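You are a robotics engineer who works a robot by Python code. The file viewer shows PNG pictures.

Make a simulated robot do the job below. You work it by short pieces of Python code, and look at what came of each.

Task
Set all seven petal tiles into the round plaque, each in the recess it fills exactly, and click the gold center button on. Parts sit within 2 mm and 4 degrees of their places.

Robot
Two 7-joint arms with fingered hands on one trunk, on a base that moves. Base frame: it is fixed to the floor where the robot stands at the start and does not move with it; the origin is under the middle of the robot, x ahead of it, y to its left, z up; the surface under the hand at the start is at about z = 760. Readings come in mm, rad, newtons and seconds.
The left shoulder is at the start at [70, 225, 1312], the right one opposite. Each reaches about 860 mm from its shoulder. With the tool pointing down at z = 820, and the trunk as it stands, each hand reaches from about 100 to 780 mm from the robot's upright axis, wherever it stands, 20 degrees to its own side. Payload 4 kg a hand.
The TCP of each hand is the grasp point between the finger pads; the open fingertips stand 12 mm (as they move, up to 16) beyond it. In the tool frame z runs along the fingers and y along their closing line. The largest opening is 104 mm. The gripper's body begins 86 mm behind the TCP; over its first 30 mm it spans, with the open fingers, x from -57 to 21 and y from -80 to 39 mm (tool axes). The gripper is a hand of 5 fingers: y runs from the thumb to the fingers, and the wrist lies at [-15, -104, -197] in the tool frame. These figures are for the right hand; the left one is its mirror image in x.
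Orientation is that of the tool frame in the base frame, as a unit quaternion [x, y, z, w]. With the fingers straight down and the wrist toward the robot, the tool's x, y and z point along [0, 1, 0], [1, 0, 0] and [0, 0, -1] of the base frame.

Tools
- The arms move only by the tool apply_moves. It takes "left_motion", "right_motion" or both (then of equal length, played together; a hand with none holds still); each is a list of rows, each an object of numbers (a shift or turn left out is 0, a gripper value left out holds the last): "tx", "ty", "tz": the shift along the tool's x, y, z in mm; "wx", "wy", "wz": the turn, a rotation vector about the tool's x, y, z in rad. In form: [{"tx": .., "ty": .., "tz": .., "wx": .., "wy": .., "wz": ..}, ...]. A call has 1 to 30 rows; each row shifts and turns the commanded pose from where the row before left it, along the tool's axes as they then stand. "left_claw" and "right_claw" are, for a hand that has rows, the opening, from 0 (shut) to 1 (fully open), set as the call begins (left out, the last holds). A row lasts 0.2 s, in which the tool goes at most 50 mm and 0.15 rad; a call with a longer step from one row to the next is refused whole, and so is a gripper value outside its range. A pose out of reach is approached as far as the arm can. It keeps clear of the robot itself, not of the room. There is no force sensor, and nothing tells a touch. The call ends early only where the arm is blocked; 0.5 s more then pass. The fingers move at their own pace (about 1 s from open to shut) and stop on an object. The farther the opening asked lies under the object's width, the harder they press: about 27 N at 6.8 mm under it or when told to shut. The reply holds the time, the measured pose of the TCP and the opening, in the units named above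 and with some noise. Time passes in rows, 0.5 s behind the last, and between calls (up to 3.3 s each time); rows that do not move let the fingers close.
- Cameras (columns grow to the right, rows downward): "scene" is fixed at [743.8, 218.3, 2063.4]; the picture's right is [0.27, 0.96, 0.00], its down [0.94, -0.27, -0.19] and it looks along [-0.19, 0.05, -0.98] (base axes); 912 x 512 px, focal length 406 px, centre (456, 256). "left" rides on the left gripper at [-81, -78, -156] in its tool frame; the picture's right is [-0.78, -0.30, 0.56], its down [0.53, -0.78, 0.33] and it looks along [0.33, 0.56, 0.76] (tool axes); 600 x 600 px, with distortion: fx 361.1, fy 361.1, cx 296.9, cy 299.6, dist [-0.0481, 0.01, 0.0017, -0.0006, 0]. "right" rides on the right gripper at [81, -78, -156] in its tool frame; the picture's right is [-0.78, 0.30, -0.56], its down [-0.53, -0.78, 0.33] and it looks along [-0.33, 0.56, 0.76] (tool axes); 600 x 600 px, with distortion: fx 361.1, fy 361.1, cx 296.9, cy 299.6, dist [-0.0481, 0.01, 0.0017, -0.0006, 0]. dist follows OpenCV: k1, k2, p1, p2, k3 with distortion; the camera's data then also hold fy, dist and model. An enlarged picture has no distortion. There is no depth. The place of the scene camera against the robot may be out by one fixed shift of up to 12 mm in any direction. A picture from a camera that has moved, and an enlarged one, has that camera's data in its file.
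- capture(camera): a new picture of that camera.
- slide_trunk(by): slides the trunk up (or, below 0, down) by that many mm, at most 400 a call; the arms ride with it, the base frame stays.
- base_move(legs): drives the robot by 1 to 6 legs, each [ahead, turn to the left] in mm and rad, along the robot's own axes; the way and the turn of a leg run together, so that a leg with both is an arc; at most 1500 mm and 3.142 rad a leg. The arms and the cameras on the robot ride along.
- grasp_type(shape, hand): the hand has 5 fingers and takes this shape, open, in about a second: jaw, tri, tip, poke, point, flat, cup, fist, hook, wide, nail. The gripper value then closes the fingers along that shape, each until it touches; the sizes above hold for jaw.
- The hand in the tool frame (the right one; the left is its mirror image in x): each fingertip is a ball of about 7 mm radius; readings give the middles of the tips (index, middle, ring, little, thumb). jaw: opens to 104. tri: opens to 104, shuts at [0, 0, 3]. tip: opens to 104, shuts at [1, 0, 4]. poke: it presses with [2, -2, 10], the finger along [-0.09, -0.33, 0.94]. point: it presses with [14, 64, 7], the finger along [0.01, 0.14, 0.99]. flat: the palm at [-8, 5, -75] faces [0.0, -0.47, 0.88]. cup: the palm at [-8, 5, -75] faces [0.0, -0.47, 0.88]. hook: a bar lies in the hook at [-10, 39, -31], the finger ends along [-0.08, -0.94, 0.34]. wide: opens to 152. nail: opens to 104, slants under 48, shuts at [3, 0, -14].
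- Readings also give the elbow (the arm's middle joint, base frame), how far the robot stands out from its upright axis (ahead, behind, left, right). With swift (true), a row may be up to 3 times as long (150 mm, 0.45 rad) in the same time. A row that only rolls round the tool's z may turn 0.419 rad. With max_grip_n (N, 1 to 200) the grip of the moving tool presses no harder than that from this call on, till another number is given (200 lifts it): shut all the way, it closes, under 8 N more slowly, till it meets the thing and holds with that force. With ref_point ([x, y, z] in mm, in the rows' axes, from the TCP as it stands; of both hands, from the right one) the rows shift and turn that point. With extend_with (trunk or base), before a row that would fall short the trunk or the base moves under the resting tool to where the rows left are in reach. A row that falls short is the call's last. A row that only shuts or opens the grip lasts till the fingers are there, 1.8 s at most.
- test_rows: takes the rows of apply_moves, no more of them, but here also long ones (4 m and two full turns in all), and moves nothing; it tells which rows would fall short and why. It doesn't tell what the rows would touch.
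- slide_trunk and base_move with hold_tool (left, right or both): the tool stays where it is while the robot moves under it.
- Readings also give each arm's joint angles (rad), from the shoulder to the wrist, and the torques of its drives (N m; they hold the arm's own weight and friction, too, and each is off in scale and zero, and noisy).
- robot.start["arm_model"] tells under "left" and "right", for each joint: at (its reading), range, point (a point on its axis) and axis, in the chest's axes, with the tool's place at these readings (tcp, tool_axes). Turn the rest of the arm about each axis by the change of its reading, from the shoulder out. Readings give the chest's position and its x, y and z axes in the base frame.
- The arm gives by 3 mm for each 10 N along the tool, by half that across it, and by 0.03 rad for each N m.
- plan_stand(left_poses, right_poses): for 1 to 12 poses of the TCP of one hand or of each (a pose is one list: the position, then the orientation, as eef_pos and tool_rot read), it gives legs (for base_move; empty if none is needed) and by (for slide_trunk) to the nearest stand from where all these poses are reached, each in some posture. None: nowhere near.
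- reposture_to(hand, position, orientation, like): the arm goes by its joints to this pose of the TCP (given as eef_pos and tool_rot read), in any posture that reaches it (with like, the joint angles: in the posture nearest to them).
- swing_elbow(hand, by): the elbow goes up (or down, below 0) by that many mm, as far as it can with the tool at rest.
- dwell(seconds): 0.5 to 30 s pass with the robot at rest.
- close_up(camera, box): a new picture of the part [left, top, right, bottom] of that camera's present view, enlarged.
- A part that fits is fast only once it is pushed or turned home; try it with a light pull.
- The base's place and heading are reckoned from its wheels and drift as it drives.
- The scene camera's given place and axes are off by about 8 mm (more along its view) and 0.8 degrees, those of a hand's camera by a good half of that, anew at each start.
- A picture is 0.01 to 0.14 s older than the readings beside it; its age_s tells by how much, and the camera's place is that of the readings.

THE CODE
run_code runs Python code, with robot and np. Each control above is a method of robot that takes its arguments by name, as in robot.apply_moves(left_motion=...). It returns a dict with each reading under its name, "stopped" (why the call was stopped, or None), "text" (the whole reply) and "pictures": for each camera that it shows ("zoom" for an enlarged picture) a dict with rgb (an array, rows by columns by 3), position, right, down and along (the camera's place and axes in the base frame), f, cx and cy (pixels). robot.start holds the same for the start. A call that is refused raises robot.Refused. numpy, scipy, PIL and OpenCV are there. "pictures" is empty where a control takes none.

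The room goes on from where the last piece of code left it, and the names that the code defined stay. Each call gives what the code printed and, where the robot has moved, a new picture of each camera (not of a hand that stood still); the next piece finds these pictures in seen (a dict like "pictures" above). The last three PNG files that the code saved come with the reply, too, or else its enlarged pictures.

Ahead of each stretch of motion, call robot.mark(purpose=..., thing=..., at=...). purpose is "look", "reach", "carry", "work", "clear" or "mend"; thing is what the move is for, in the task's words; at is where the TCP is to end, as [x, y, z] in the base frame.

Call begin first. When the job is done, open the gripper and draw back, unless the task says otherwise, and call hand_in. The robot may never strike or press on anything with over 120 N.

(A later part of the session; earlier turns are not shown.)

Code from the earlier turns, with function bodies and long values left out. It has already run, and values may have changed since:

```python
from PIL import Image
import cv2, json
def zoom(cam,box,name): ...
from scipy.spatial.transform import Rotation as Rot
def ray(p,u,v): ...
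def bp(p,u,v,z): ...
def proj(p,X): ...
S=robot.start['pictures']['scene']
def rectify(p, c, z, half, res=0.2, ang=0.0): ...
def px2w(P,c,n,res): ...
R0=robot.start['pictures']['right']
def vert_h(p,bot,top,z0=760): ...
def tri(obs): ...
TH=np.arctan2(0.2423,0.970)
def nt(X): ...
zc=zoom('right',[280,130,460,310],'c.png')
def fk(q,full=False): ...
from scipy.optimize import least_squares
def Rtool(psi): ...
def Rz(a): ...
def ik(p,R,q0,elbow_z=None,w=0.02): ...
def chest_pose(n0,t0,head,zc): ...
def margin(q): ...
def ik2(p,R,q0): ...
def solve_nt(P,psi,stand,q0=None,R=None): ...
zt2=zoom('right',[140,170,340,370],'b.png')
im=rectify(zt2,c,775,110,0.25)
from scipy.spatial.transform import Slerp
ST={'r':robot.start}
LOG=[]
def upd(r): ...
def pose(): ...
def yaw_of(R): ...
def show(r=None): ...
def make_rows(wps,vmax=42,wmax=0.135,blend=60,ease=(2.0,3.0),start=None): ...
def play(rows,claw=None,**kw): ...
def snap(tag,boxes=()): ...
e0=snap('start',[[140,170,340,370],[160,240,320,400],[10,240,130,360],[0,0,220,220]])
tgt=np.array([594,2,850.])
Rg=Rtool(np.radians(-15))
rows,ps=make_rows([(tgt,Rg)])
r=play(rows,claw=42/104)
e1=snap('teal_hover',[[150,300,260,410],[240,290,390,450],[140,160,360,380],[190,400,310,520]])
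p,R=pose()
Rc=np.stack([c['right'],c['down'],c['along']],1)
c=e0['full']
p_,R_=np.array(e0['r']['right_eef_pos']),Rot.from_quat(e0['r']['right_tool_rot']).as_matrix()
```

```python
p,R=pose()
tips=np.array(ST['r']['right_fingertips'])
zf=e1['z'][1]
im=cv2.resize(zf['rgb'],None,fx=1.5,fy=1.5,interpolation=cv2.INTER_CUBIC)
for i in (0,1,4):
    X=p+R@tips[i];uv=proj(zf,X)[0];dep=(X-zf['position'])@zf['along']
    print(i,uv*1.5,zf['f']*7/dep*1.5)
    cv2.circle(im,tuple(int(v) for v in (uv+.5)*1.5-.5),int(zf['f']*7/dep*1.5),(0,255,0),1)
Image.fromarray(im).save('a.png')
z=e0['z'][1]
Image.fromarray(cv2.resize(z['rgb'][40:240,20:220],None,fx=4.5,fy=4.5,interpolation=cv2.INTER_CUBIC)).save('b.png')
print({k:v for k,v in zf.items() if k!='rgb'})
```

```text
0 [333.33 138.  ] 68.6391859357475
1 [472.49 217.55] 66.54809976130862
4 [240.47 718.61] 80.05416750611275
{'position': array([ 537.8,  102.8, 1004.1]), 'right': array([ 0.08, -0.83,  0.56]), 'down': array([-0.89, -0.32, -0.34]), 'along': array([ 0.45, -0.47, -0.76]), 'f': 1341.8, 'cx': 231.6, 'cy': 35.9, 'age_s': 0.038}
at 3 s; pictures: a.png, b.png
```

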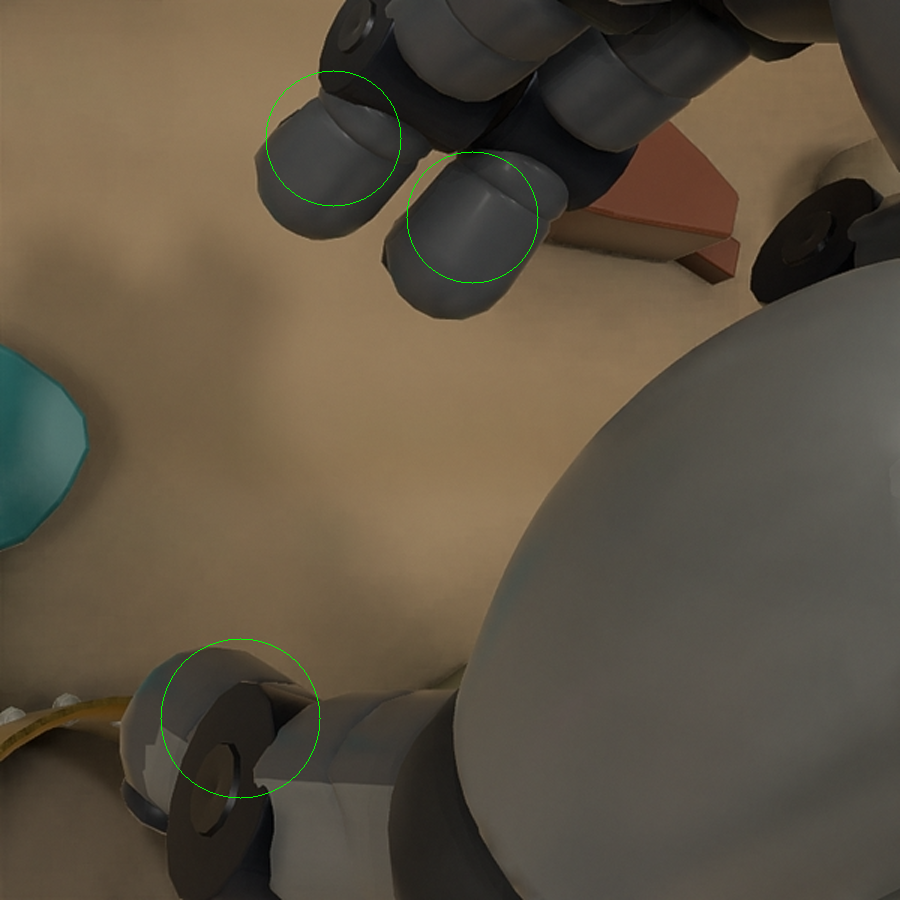

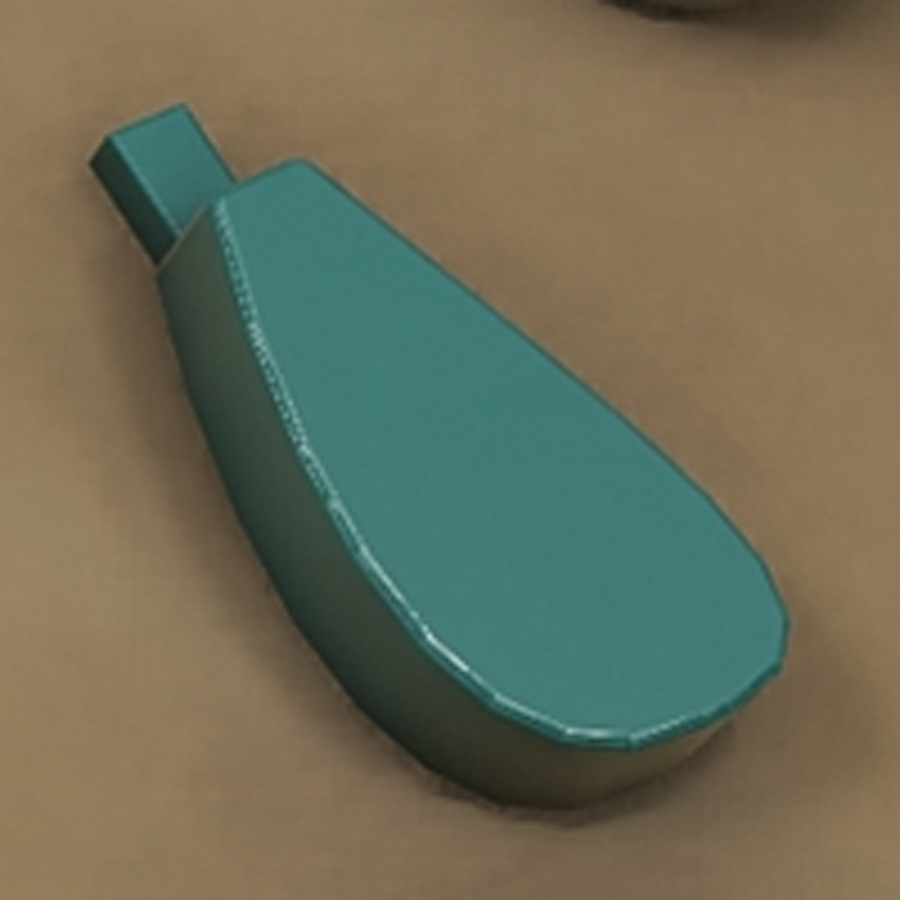

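```python
def mosaic_boxes(n=3):
    s=600//n
    return [[max(0,i*s-8),max(0,j*s-8),min(600,(i+1)*s+8),min(600,(j+1)*s+8)] for j in range(n) for i in range(n)]
e1['z']+= [robot.close_up(camera='right',box=b)['pictures']['zoom'] for b in ([0,150,190,340],[260,60,440,240],[420,0,600,180])]
def up(z,f=1.5): return cv2.resize(z['rgb'],None,fx=f,fy=f,interpolation=cv2.INTER_CUBIC)
Image.fromarray(np.hstack([up(e0['z'][3]),up(e1['z'][4])])).save('a.png')
Image.fromarray(np.hstack([up(zc),up(e1['z'][5])])).save('b.png')
Image.fromarray(np.hstack([up(e0['z'][1]),up(e1['z'][6])])).save('c.png')
```

```text
at 3 s; pictures: a.png, b.png, c.png
```

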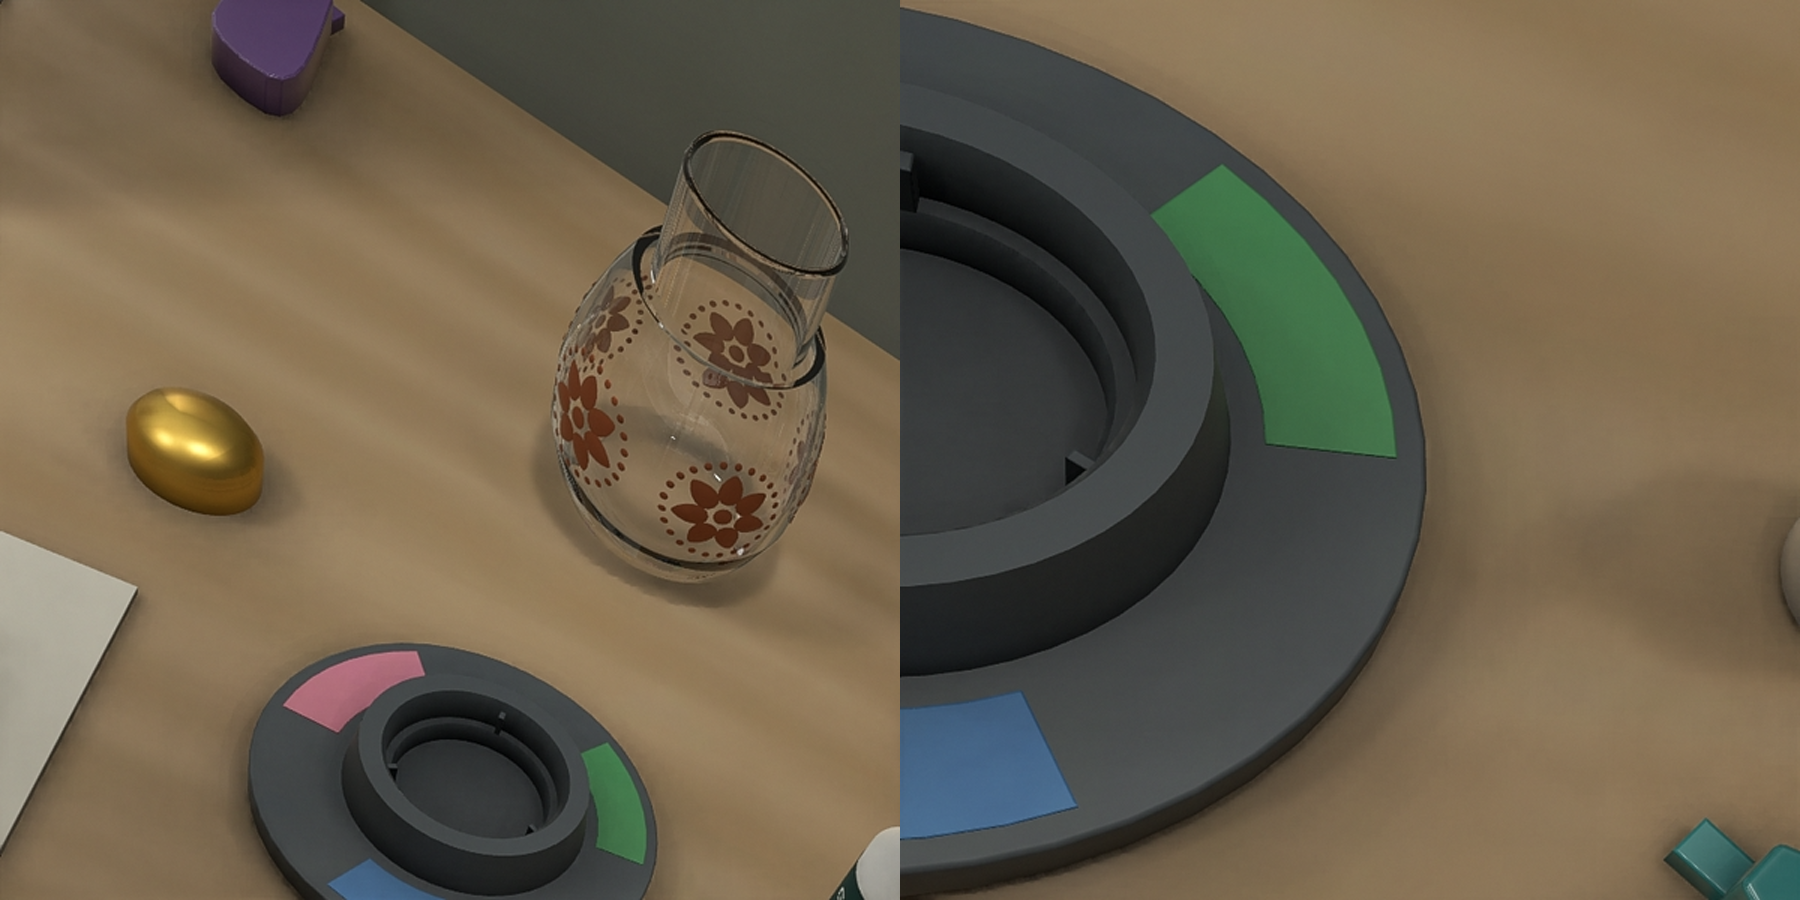

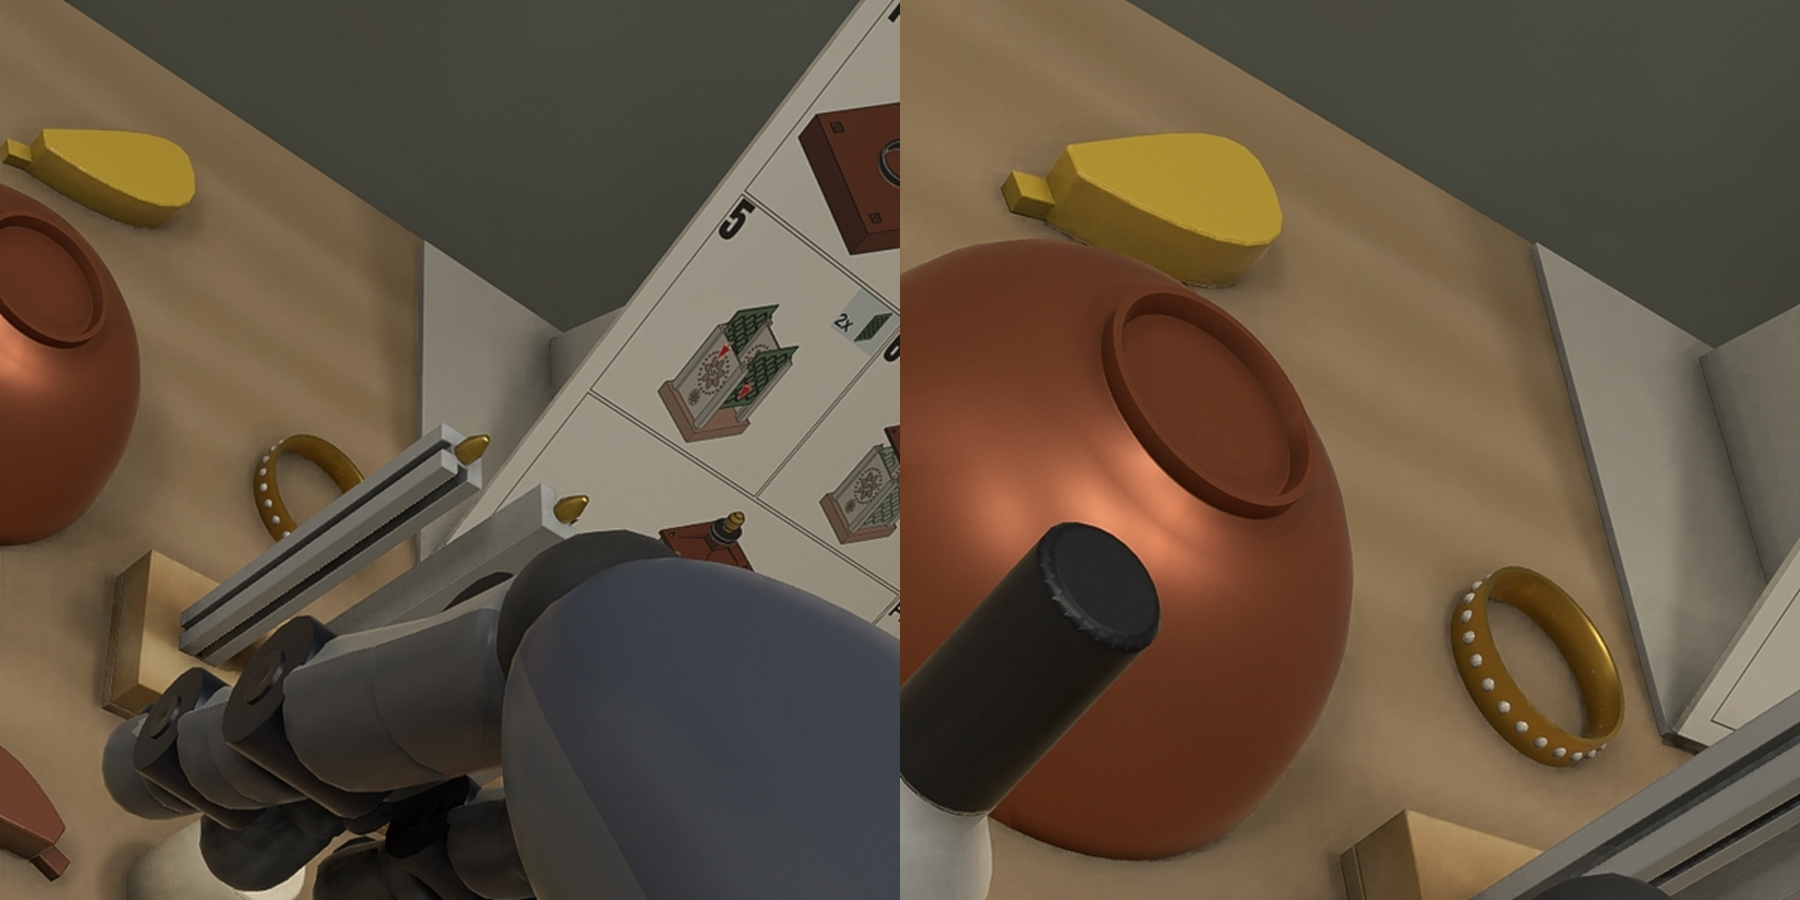

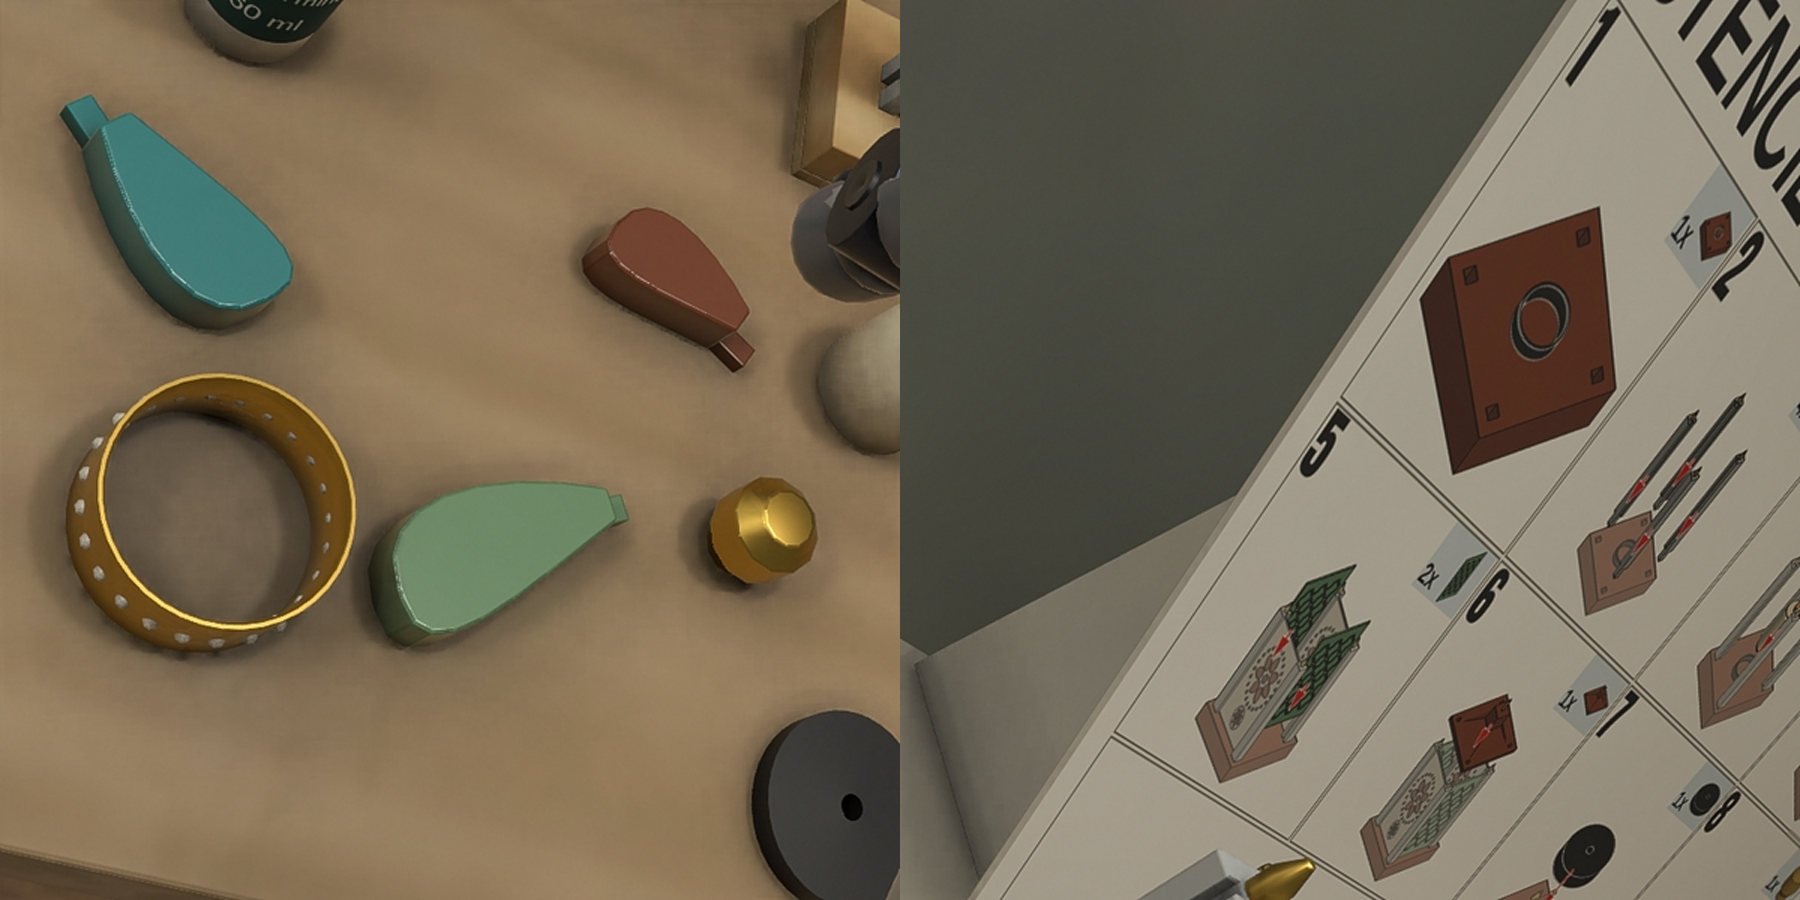

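```python
def u15(u,v,ox=0): return ((u-ox+.5)/1.5-.5,(v+.5)/1.5-.5)
def u45(u,v): return ((u+.5)/4.5-.5+20,(v+.5)/4.5-.5+40)
def nrm(z,uv): return np.array([(uv[0]-z['cx'])/z['f'],(uv[1]-z['cy'])/z['f']])
def camRt(c):
    Rc=np.stack([c['right'],c['down'],c['along']],1);U,_,Vt=np.linalg.svd(Rc);return U@Vt,np.array(c['position'],float)
VIEWS={'start':camRt(e0['full']),'th':camRt(e1['full'])}
OBS=[] # (point name, view, normalized xy, sigma)
def ob(name,view,z,uv,s=0.7): OBS.append((name,view,nrm(z,uv),s/z['f']))
for n,a,b in [('tA',(185,103),(163,198)),('tB',(110,137),(106,257)),('tC',(89,165),(84,274)),('tD',(790,622),(820,522)),('tE',(783,665),(824,572))]:
    ob(n,'start',e0['z'][1],u45(*a),0.6);ob(n,'th',e1['z'][0],u15(*b),1.2)
for n,a,b in [('g1',(608,743),(1222,164)),('g2',(643,864),(1396,457)),('g3',(597,847),(1266,444))]:
    ob(n,'start',e0['z'][3],u15(*a));ob(n,'th',e1['z'][4],u15(*b,900))
for n,a,b in [('y1',(8,138),(1014,170)),('y2',(44,129),(1070,144)),('f1',(425,241),(1537,243)),('r1',(152,550),(1406,811))]:
    ob(n,'start',zc,u15(*a),1);ob(n,'th',e1['z'][5],u15(*b,900),1)
for n,a,b in [('b1',(745,192),(1339,398)),('b2',(589,393),(1114,736)),('b3',(757,496),(1289,840)),('b4',(798,135),(1420,299)),('b5',(850,253),(1453,473)),('p1',(489,438),(1311,863))]:
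    ob(n,'start',zc,u15(*a),1);ob(n,'th',e1['z'][6],u15(*b,900),1)
for n,a,b in [('br1',(755,349),(740,243)),('br2',(737,372),(716,284))]:
    ob(n,'start',e0['z'][1],u15(*a),1);ob(n,'th',e1['z'][1],u15(*b),1)
# nominal camera in tool
RTC=np.array([[-77.73,29.5,-55.58],[-53.37,-77.68,33.42],[-33.32,55.63,76.12]]).T/100
U,_,Vt=np.linalg.svd(RTC);RTC=U@Vt;PTC=np.array([81,-78.8,-156.])
TIPOBS=[(np.array([9.0,28.3,4.0]),nrm(zf,u15(322,172)),0.7),(np.array([-8.6,28.8,3.9]),nrm(zf,u15(452,252)),0.7),(np.array([-0.6,-29.1,2.8]),nrm(zf,u15(210,738)),1.0),(np.array([5.8,58.3,3]),nrm(zc,u15(160,760)),1.0)]
SAMEZ=[('g1','g2'),('g1','g3'),('tA','tB'),('tA','br1'),('tC','br2'),('tA','y1')]
def run_ba(x0=np.zeros(6),verbose=True):
    names=sorted({o[0] for o in OBS});vn=list(VIEWS)
    X0=[]
    for n in names:
        A=np.zeros((3,3));b=np.zeros(3)
        for o in OBS:
            if o[0]==n:
                Rc,t=VIEWS[o[1]];d=Rc@np.r_[o[2],1];d/=np.linalg.norm(d);Pm=np.eye(3)-np.outer(d,d);A+=Pm;b+=Pm@t
        X0.append(np.linalg.solve(A+1e-9*np.eye(3),b))
    ni={n:i for i,n in enumerate(names)};vi={n:i for i,n in enumerate(vn)}
    pi=np.array([ni[o[0]] for o in OBS]);vv=np.array([vi[o[1]] for o in OBS]);xy=np.array([o[2] for o in OBS]);sg=np.array([o[3] for o in OBS])
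    RV=np.array([VIEWS[n][0] for n in vn]);TV=np.array([VIEWS[n][1] for n in vn])
    def f(x):
        dR=Rot.from_rotvec(x[:3]).as_matrix();dt=x[3:6]
        dv=x[6:6+6*len(vn)].reshape(-1,6);X=x[6+6*len(vn):].reshape(-1,3)
        Rw=Rot.from_rotvec(dv[:,:3]).as_matrix()@RV@dR; tw=TV+dv[:,3:]+RV@dt
        c=np.einsum('nji,nj->ni',Rw[vv],X[pi]-tw[vv])
        r=[((c[:,:2]/c[:,2:]-xy)/sg[:,None]).ravel(),x[:3]/0.006,x[3:6]/3,(dv[:,:3]/0.0008).ravel(),(dv[:,3:]/0.3).ravel()]
        for P,q,s in TIPOBS:
            c=(RTC@dR).T@(P-PTC-RTC@dt);r.append((c[:2]/c[2]-q)*c[2]/s)
        r.append([(X[ni[a],2]-X[ni[b],2])/0.15 for a,b in SAMEZ if a in ni and b in ni])
        return np.concatenate(r)
    s=least_squares(f,np.r_[x0,np.zeros(6*len(vn)),np.ravel(X0)],loss='soft_l1',f_scale=2,x_scale='jac')
    cov=np.linalg.inv(s.jac.T@s.jac);sd=np.sqrt(np.diag(cov))
    X=s.x[6+6*len(vn):].reshape(-1,3);sX=sd[6+6*len(vn):].reshape(-1,3)
    if verbose:
        print('rot mrad',s.x[:3]*1e3,'+-',sd[:3]*1e3,'t cam',s.x[3:6],'+-',sd[3:6],'t tool',RTC@s.x[3:6],'rms',np.sqrt(np.mean(s.fun[:2*len(OBS)]**2)))
        print('views',{n:(s.x[6+6*i:9+6*i]*1e3,s.x[9+6*i:12+6*i]) for n,i in vi.items()})
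    return s.x[:6],{n:(X[i],sX[i]) for n,i in ni.items()},s
CAL,PTS,s=run_ba()
for n,(a,b) in PTS.items(): print(n,a,b)
print(s.fun[-(len(SAMEZ)+2*len(TIPOBS)):])
```

```text
rot mrad [ 3.1   0.32 -2.84] +- [3.07 2.19 4.38] t cam [ 1.22 -2.19 -0.84] +- [0.63 0.77 2.25] t tool [ 0.5   1.6  -2.05] rms 0.3098422862418066
views {'start': (array([0.5 , 0.29, 0.01]), array([-0.06,  0.02, -0.05])), 'th': (array([-0.56, -0.17,  0.03]), array([ 0.06, -0.02,  0.05]))}
b1 [ 994.79 -220.71  921.47] [2.74 2.38 2.35]
b2 [ 949.5  -230.56  845.77] [2.75 2.32 2.44]
b3 [ 977.07 -328.77  845.58] [3.15 2.62 2.59]
b4 [1006.39 -220.61  943.44] [2.74 2.41 2.34]
b5 [1009.76 -274.42  926.42] [2.95 2.5  2.42]
br1 [ 678.12 -130.23  765.33] [1.28 1.48 2.  ]
br2 [ 672.   -130.1   759.45] [1.27 1.48 2.03]
f1 [1088.97 -186.43  761.36] [4.36 2.79 3.2 ]
g1 [700.54 144.34 773.03] [2.23 1.47 3.27]
g2 [665.66 110.57 773.03] [1.84 1.32 3.27]
g3 [660.66 125.42 773.03] [1.84 1.36 3.27]
p1 [ 777.69 -139.81  918.34] [1.49 1.61 1.95]
r1 [ 797.41 -109.98  780.97] [1.91 1.78 2.4 ]
tA [629.67  54.71 765.34] [1.07 1.26 2.  ]
tB [623.31  57.89 765.34] [1.07 1.26 2.01]
tC [623.45  58.1  759.46] [1.09 1.26 2.03]
tD [614.13  -5.5  774.84] [1.01 1.25 1.94]
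tE [609.73  -6.39 775.56] [1.01 1.24 1.92]
y1 [941.53   2.01 765.34] [1.81 1.94 2.01]
y2 [946.21  -6.51 775.91] [3.56 2.03 3.  ]
[-0.09 -0.8   0.23 -0.46  0.44  0.78 -0.36  0.97 -0.01  0.01 -0.02  0.05  0.03  0.01]
at 3 s; pictures: none, as the robot has not moved
```

```python
def cal(z,C=None):
    C=CAL if C is None else C
    Rc,t=camRt(z);R2=Rc@Rot.from_rotvec(C[:3]).as_matrix()
    d=dict(z);d['position']=t+Rc@C[3:6];d['right'],d['down'],d['along']=R2.T
    return d
def grid(im,c,half,res,step=10,col=(255,255,255)):
    im=im.copy();n=im.shape[0];ov=im.copy()
    for ax in (0,1):
        for v in np.arange(np.ceil((c[ax]-half)/step)*step,c[ax]+half,step):
            q=int(round((n-1)/2-(v-c[ax])/res))
            if ax==0: cv2.line(ov,(0,q),(n,q),col,1);cv2.putText(im,str(int(v)),(2,q-2),0,0.45,(0,255,255),1);cv2.putText(ov,str(int(v)),(2,q-2),0,0.45,(0,255,255),1)
            else: cv2.line(ov,(q,0),(q,n),col,1);cv2.putText(im,str(int(v)),(q+2,14),0,0.45,(255,255,0),1);cv2.putText(ov,str(int(v)),(q+2,14),0,0.45,(255,255,0),1)
    return cv2.addWeighted(im,0.7,ov,0.3,0)
def w2px(P,c,half,res):
    P=np.atleast_2d(P);n=int(2*half/res);return np.c_[(n-1)/2-(P[:,1]-c[1])/res,(n-1)/2-(P[:,0]-c[0])/res]
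def circ(im,P,r,c,half,res,col=(0,255,0)):
    q=w2px(P,c,half,res)[0];cv2.circle(im,(int(q[0]*16),int(q[1]*16)),int(r/res*16),col,1,cv2.LINE_AA,4)
zz=cal(robot.close_up(camera='right',box=[130,270,370,510])['pictures']['zoom'])
c=np.array([600,15.]);half=60;res=0.125
im=grid(rectify(zz,c,775,half,res),c,half,res)
def draw_tips(im,G,psi,w,c,half,res):
    R=Rtool(psi)
    for tp,r in (([8.7,w/2+7.5,0],7),([-8.5,w/2+7.5,0],7),([-0.6,-w/2-8,0],8)):
        circ(im,(np.r_[G,0]+R@np.array(tp))[:2],r,c,half,res)
G=np.array([607.8,13.5]);psi=np.radians(-11)
draw_tips(im,G,psi,41,c,half,res)
Image.fromarray(im).save('a.png')
im=grid(rectify(zz,c,781,half,res),c,half,res);draw_tips(im,G,psi,41,c,half,res)
Image.fromarray(im).save('b.png')
```

```text
at 3 s; pictures: a.png, b.png
```

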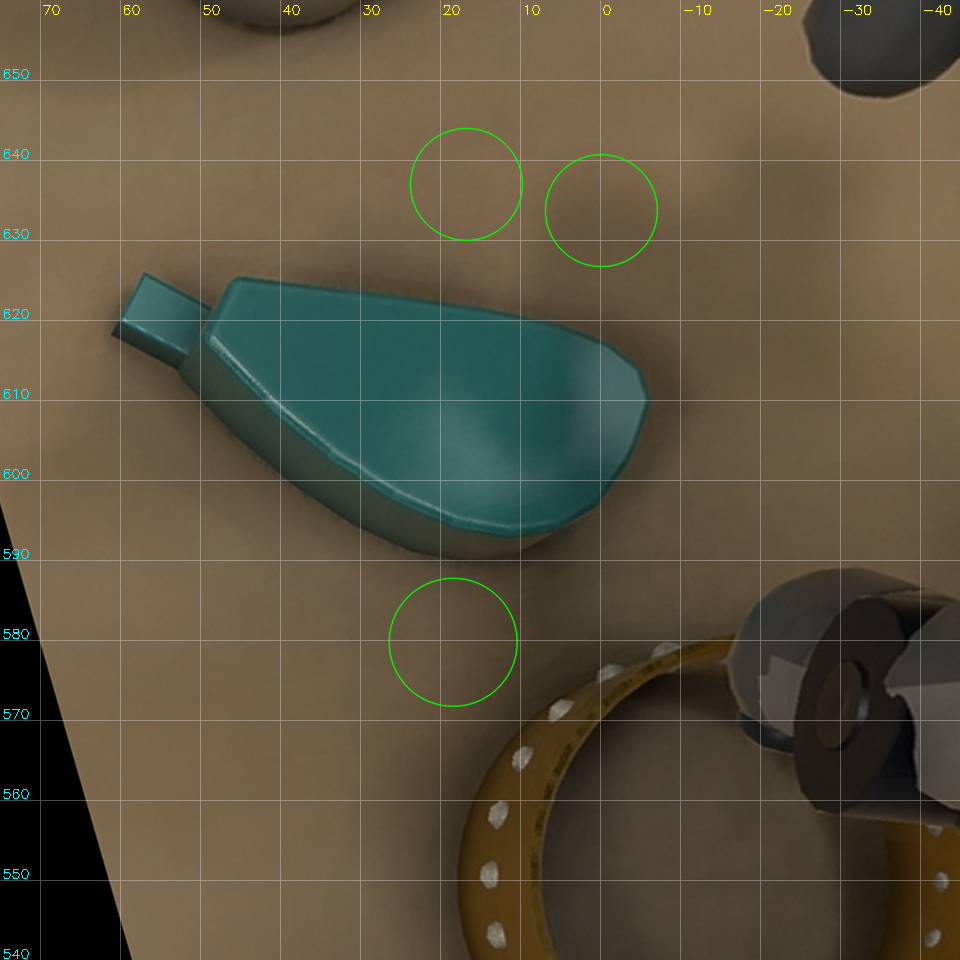

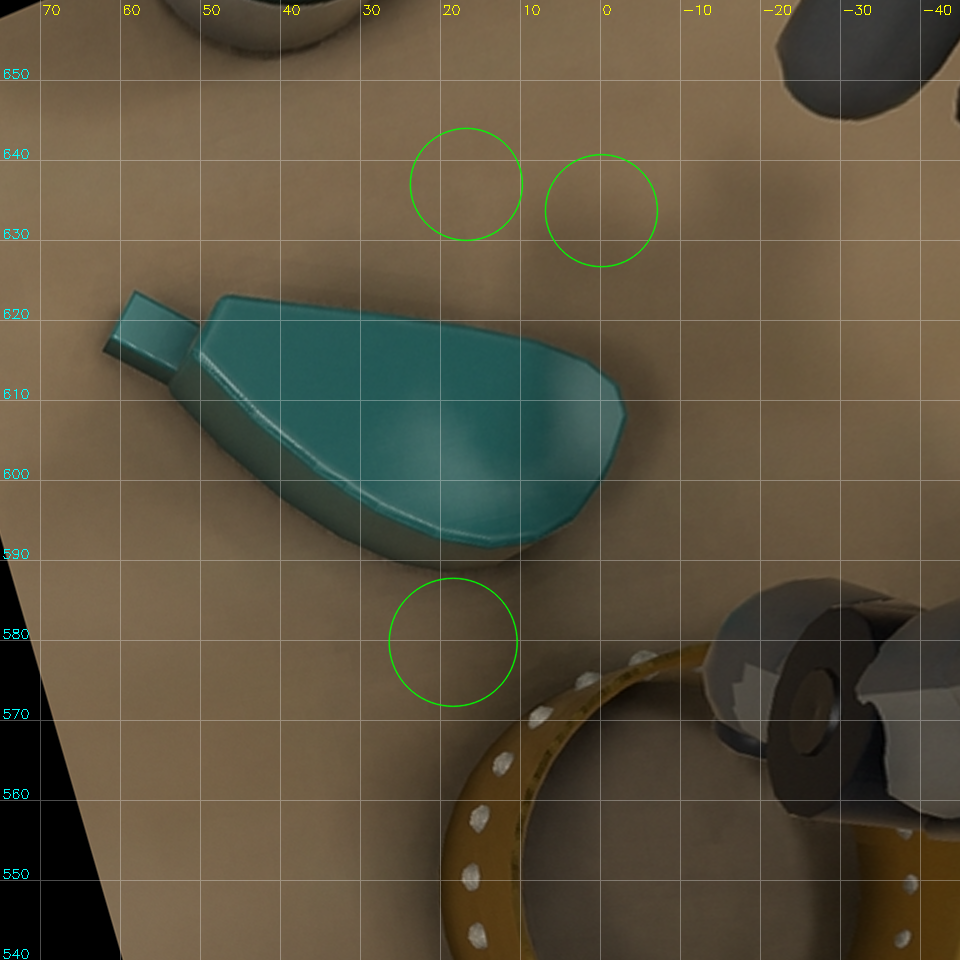

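```python
G=np.array([607.3,15,774.2]);Rg=Rtool(np.radians(-11))
rows,ps=make_rows([(G+[0,0,30],Rg),(G,Rg)],vmax=22,blend=15,ease=(1.5,2.5))
print(len(rows))
robot.mark(purpose='reach',thing='teal petal tile',at=G.tolist())
r=play(rows)
e2=snap('teal_down',[[180,250,380,450],[200,280,330,410],[0,60,200,260],[270,0,470,200]])
for i,z in enumerate(e2['z'][:3]): Image.fromarray(up(z)).save(f'{"abc"[i]}.png')
```

```text
6
t 4.6 stopped None | pos [606.2  11.  775.2] nt [ 590.79 -136.24  775.2 ] psi_nt -25.1 zaxis [   0.05    0.56 -100.  ]
  grip 41.5 tips [[9.5, 28.0, 4.2], [-8.6, 29.2, 3.9], [-25.4, -6.2, -55.1], [-35.4, -8.4, -62.0], [-1.1, -29.1, 2.9]]
  q [0.728, -0.037, -1.161, 0.855, 0.03, -1.028, 1.295] tq [15.65, -4.01, 2.64, 4.68, -0.52, 0.16, 0.07] elbow nt [ 238.71 -259.59 1071.9 ] base [1.1, 3.1, 0.002] chest z 1312.2
at 5 s; pictures: scene, right, a.png, b.png, c.png
```

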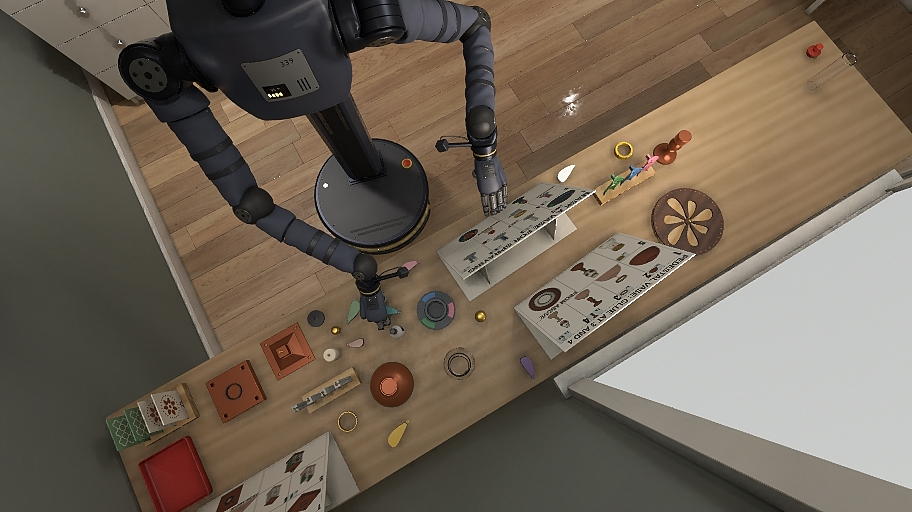

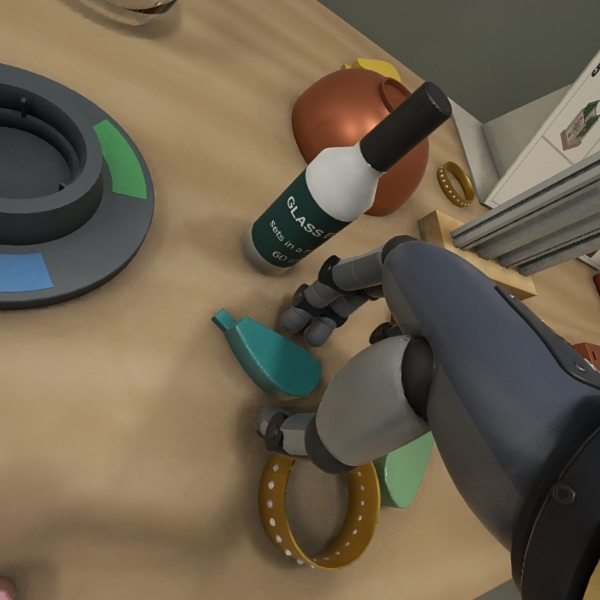

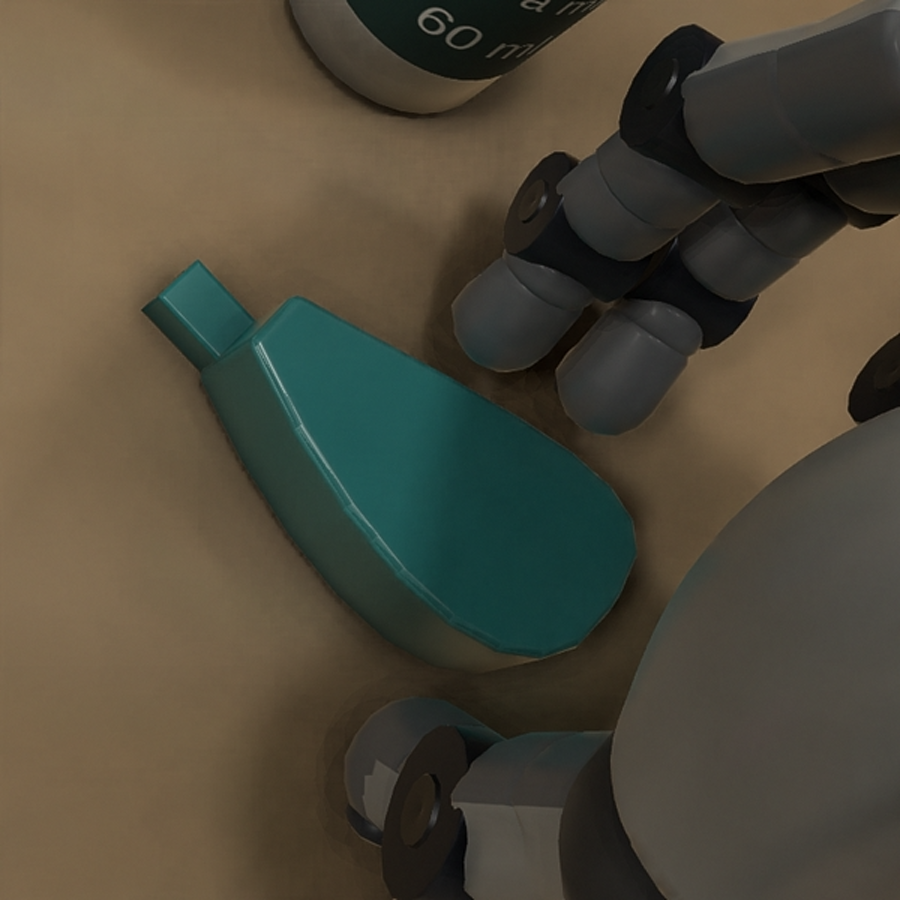

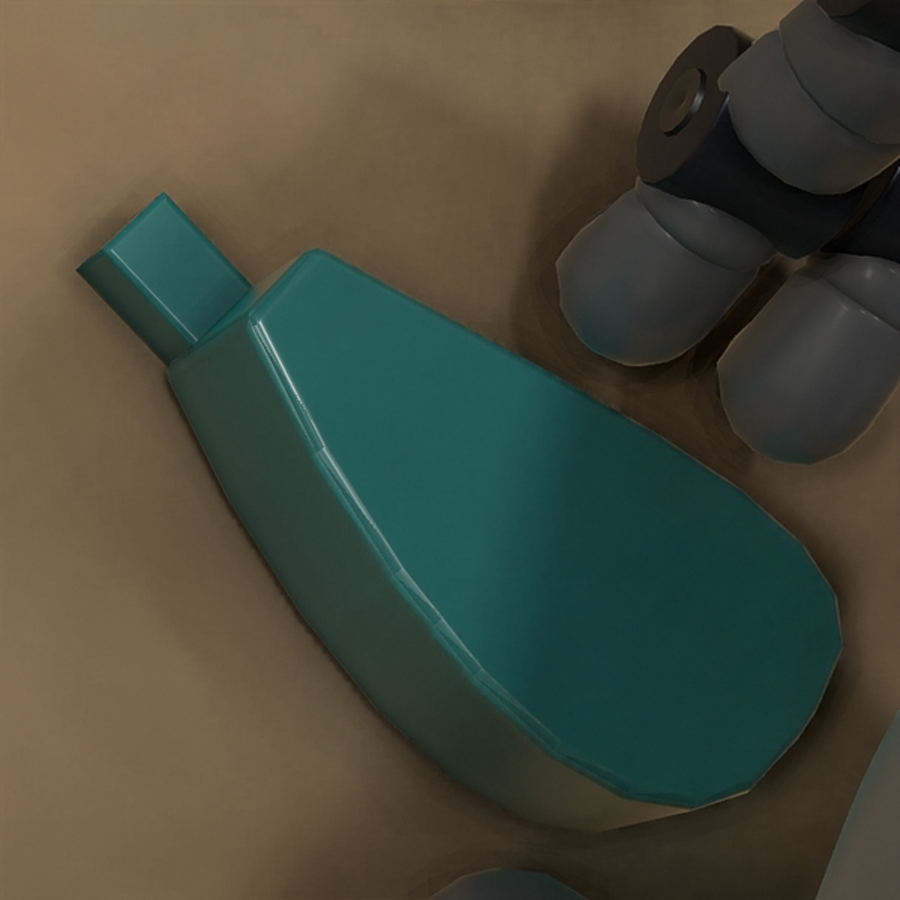

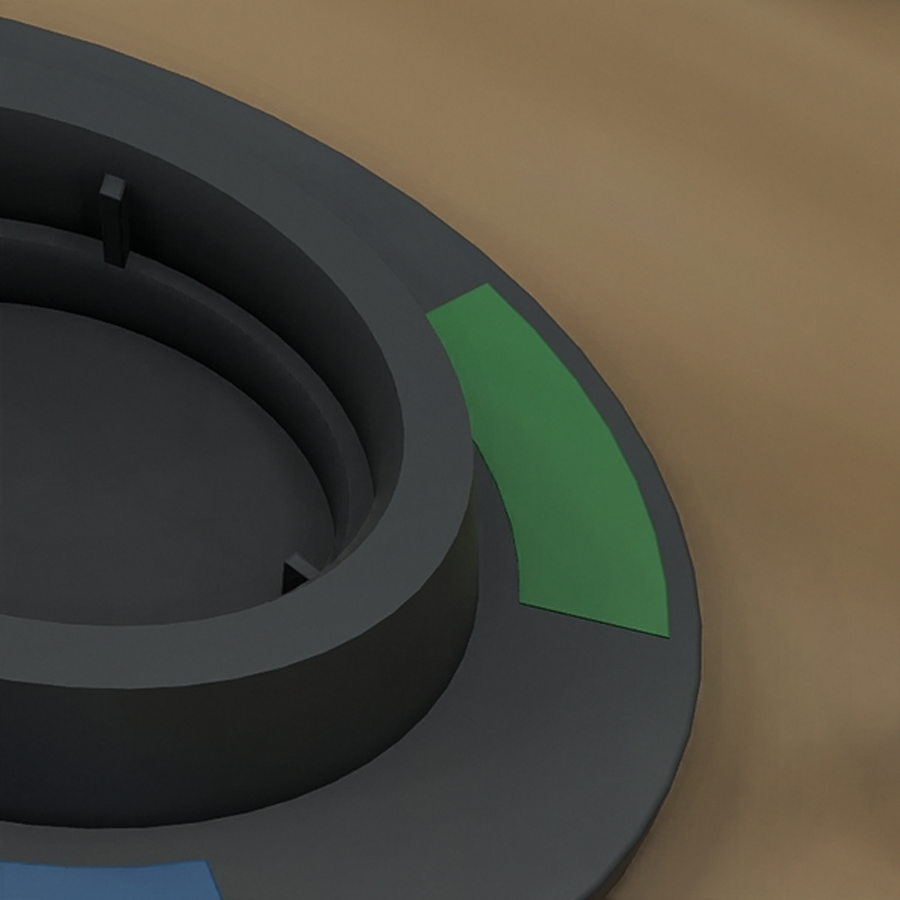

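```python
VIEWS['td']=camRt(e2['full'])
for n,a in [('tA',(165,192)),('tB',(105,251)),('tC',(76,270)),('tD',(836,598)),('tE',(843,645))]: ob(n,'td',e2['z'][1],u15(*a),1.2)
for n,a in [('g1',(488,283)),('g2',(669,637)),('g3',(519,603))]: ob(n,'td',e2['z'][2],u15(*a))
CAL,PTS,s=run_ba(CAL)
for n in ('tA','tB','tC','tD','tE','g1'): print(n,*PTS[n])
print(s.fun[2*len(OBS)-16:2*len(OBS)])
def toolpose_from_cam(c):
    Rc,t=camRt(c);R=Rc@RTC.T;return t-R@PTC,R
for e in (e0,e1,e2):
    p,R=toolpose_from_cam(e['full']);print(p,e['r']['right_eef_pos'],R[:,2]*100,np.degrees(yaw_of(R)))
    q=np.array(e['r']['right_joint angles']);T=fk(q);print('  fk',T[:3,3]+e['r']['chest position'])
p,R=toolpose_from_cam(e2['full'])
zz=cal(e2['z'][0]);half=50;c=p[:2]
im=grid(rectify(zz,c,775,half,0.1),c,half,0.1)
draw_tips(im,p[:2],yaw_of(R),41,c,half,0.1);draw_tips(im,p[:2],yaw_of(R),27,c,half,0.1)
Image.fromarray(im).save('a.png')
```

```text
rot mrad [ 5.07  1.13 -1.19] +- [2.78 1.76 4.22] t cam [ 1.06 -1.83 -1.14] +- [0.57 0.73 2.21] t tool [ 0.53  1.1  -2.07] rms 0.3775229790812802
views {'start': (array([0.28, 0.23, 0.23]), array([-0.05,  0.03, -0.1 ])), 'th': (array([-0.55, -0.63,  0.16]), array([0.39, 0.01, 0.35])), 'td': (array([ 0.2 ,  0.39, -0.36]), array([-0.32, -0.04, -0.22]))}
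tA [630.15  54.99 766.29] [1.05 1.16 1.87]
tB [623.76  58.19 766.29] [1.06 1.16 1.87]
tC [623.93  58.37 760.52] [1.07 1.16 1.9 ]
tD [614.37  -5.1  775.94] [0.99 1.16 1.81]
tE [610.36  -6.1  776.26] [0.98 1.15 1.81]
g1 [701.66 144.65 773.11] [1.53 1.28 2.13]
[-0.13  0.18  0.21 -0.05 -0.4   0.33 -0.13 -0.74 -0.31  1.09 -0.18 -0.14 -0.04 -0.06  0.71  0.01]
[ 441.18  -23.8  1044.84] [441.6, -23.5, 1044.4] [  -0.03   -0.08 -100.  ] -0.05735395656266419
  fk [ 441.42  -24.03 1045.21]
[593.59   3.88 848.51] [593.8, 3.5, 848.8] [   0.29   -0.25 -100.  ] -14.896552950201064
  fk [594.24   2.93 848.83]
[607.46  12.55 776.73] [606.2, 11.0, 775.2] [  -0.26    0.22 -100.  ] -10.9533391305641
  fk [606.51  11.91 775.54]
at 5 s; pictures: a.png
```

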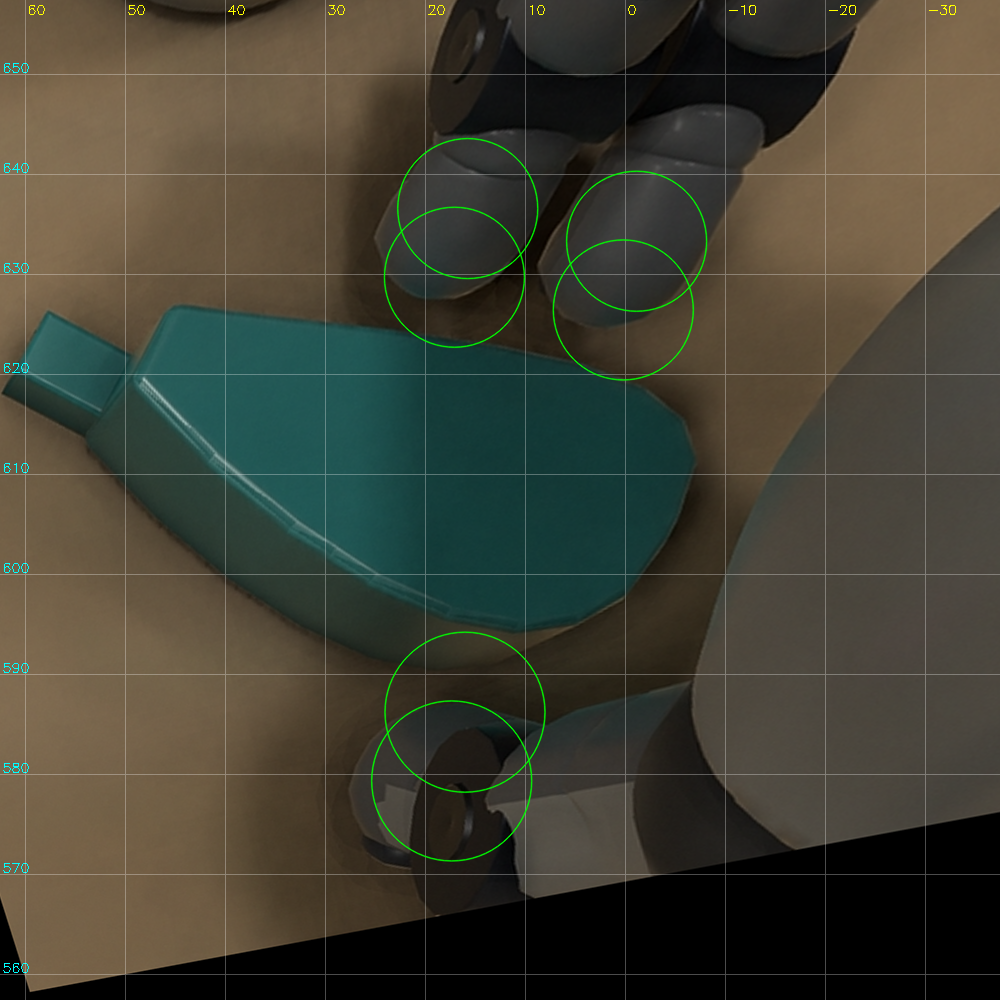

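```python
a=r['pictures'].get('right');print(r['pictures'].keys())
for c in ([a] if a else [])+[seen['right'],e2['full'],robot.capture(camera='right')['pictures']['right']]:
    p,R=toolpose_from_cam(c);print(c['position'],p,R[:,2]*100,c['age_s'])
print(robot.test_rows(right_motion=[dict(tz=0.0)]))
```

```text
dict_keys([])
[545.9 106.7 933.1] [607.46  12.55 776.73] [  -0.26    0.22 -100.  ] 0.041
[545.9 106.7 933.1] [607.46  12.55 776.73] [  -0.26    0.22 -100.  ] 0.041
[545.9 106.7 933.1] [607.46  12.55 776.73] [  -0.26    0.22 -100.  ] 0.041
{'stopped': None, 'text': 'every row is in reach\nright fingertips at the last pose, as now bent (base frame): [[635.0, 17.0, 772.0], [632.0, 0.0, 772.0], [595.0, -10.0, 831.0], [591.0, -21.0, 838.0], [578.0, 19.0, 773.0]]', 'every row is in reach': '', 'right fingertips at the last pose, as now bent (base frame)': [[635.0, 17.0, 772.0], [632.0, 0.0, 772.0], [595.0, -10.0, 831.0], [591.0, -21.0, 838.0], [578.0, 19.0, 773.0]], 'pictures': {}}
at 5 s; pictures: scene
```

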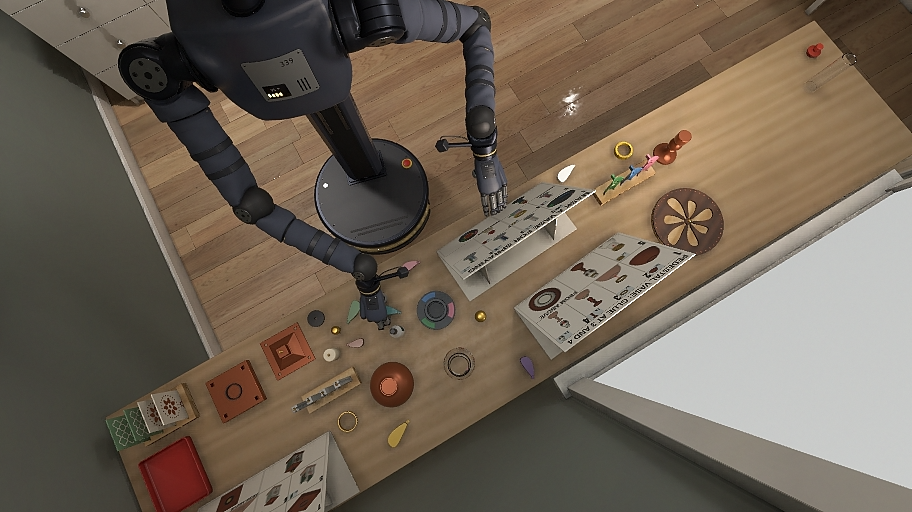

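```python
robot.mark(purpose='reach',thing='teal petal tile',at=[608,14.5,774.8])
r=play([dict(tx=2.5,ty=0.6,tz=1.2)])
e3=snap('teal_down2',[[200,280,330,410],[0,60,200,260]])
print(toolpose_from_cam(e3['full'])[0])
r=play([dict()],claw=0,max_grip_n=12)
e4=snap('teal_closed',[[180,250,380,450],[200,280,330,410],[0,60,200,260]])
print(toolpose_from_cam(e4['full'])[0])
Image.fromarray(up(e3['z'][0])).save('a.png');Image.fromarray(up(e4['z'][0])).save('b.png');Image.fromarray(up(e4['z'][1])).save('c.png')
```

```text
t 5.2 stopped None | pos [607.   13.9 774.3] nt [ 592.27 -133.62  774.3 ] psi_nt -25.1 zaxis [  -0.23    0.59 -100.  ]
  grip 41.5 tips [[9.5, 28.0, 4.2], [-8.6, 29.2, 3.9], [-25.4, -6.2, -55.1], [-35.4, -8.4, -62.0], [-1.1, -29.1, 2.9]]
  q [0.745, -0.044, -1.197, 0.833, 0.056, -1.018, 1.316] tq [16.17, -4.82, 2.47, 4.83, -0.6, 0.07, 0.06] elbow nt [ 242.71 -259.25 1077.4 ] base [1.1, 3.1, 0.002] chest z 1312.9
[607.74  14.47 773.78]
t 6.7 stopped None | pos [607.   13.7 774.4] nt [ 592.23 -133.81  774.4 ] psi_nt -25.1 zaxis [  -0.23    0.59 -100.  ]
  grip 24.7 tips [[8.8, 18.0, 4.3], [-9.1, 17.4, 2.5], [-24.6, -7.0, -59.6], [-36.1, -7.7, -65.8], [0.4, -20.2, 2.1]]
  q [0.745, -0.044, -1.197, 0.833, 0.056, -1.018, 1.316] tq [16.14, -4.76, 2.33, 4.86, -0.67, 0.08, 0.07] elbow nt [ 242.71 -259.25 1077.4 ] base [1.1, 3.1, 0.002] chest z 1312.9
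[607.66  14.31 773.87]
at 7 s; pictures: scene, right, a.png, b.png, c.png
```

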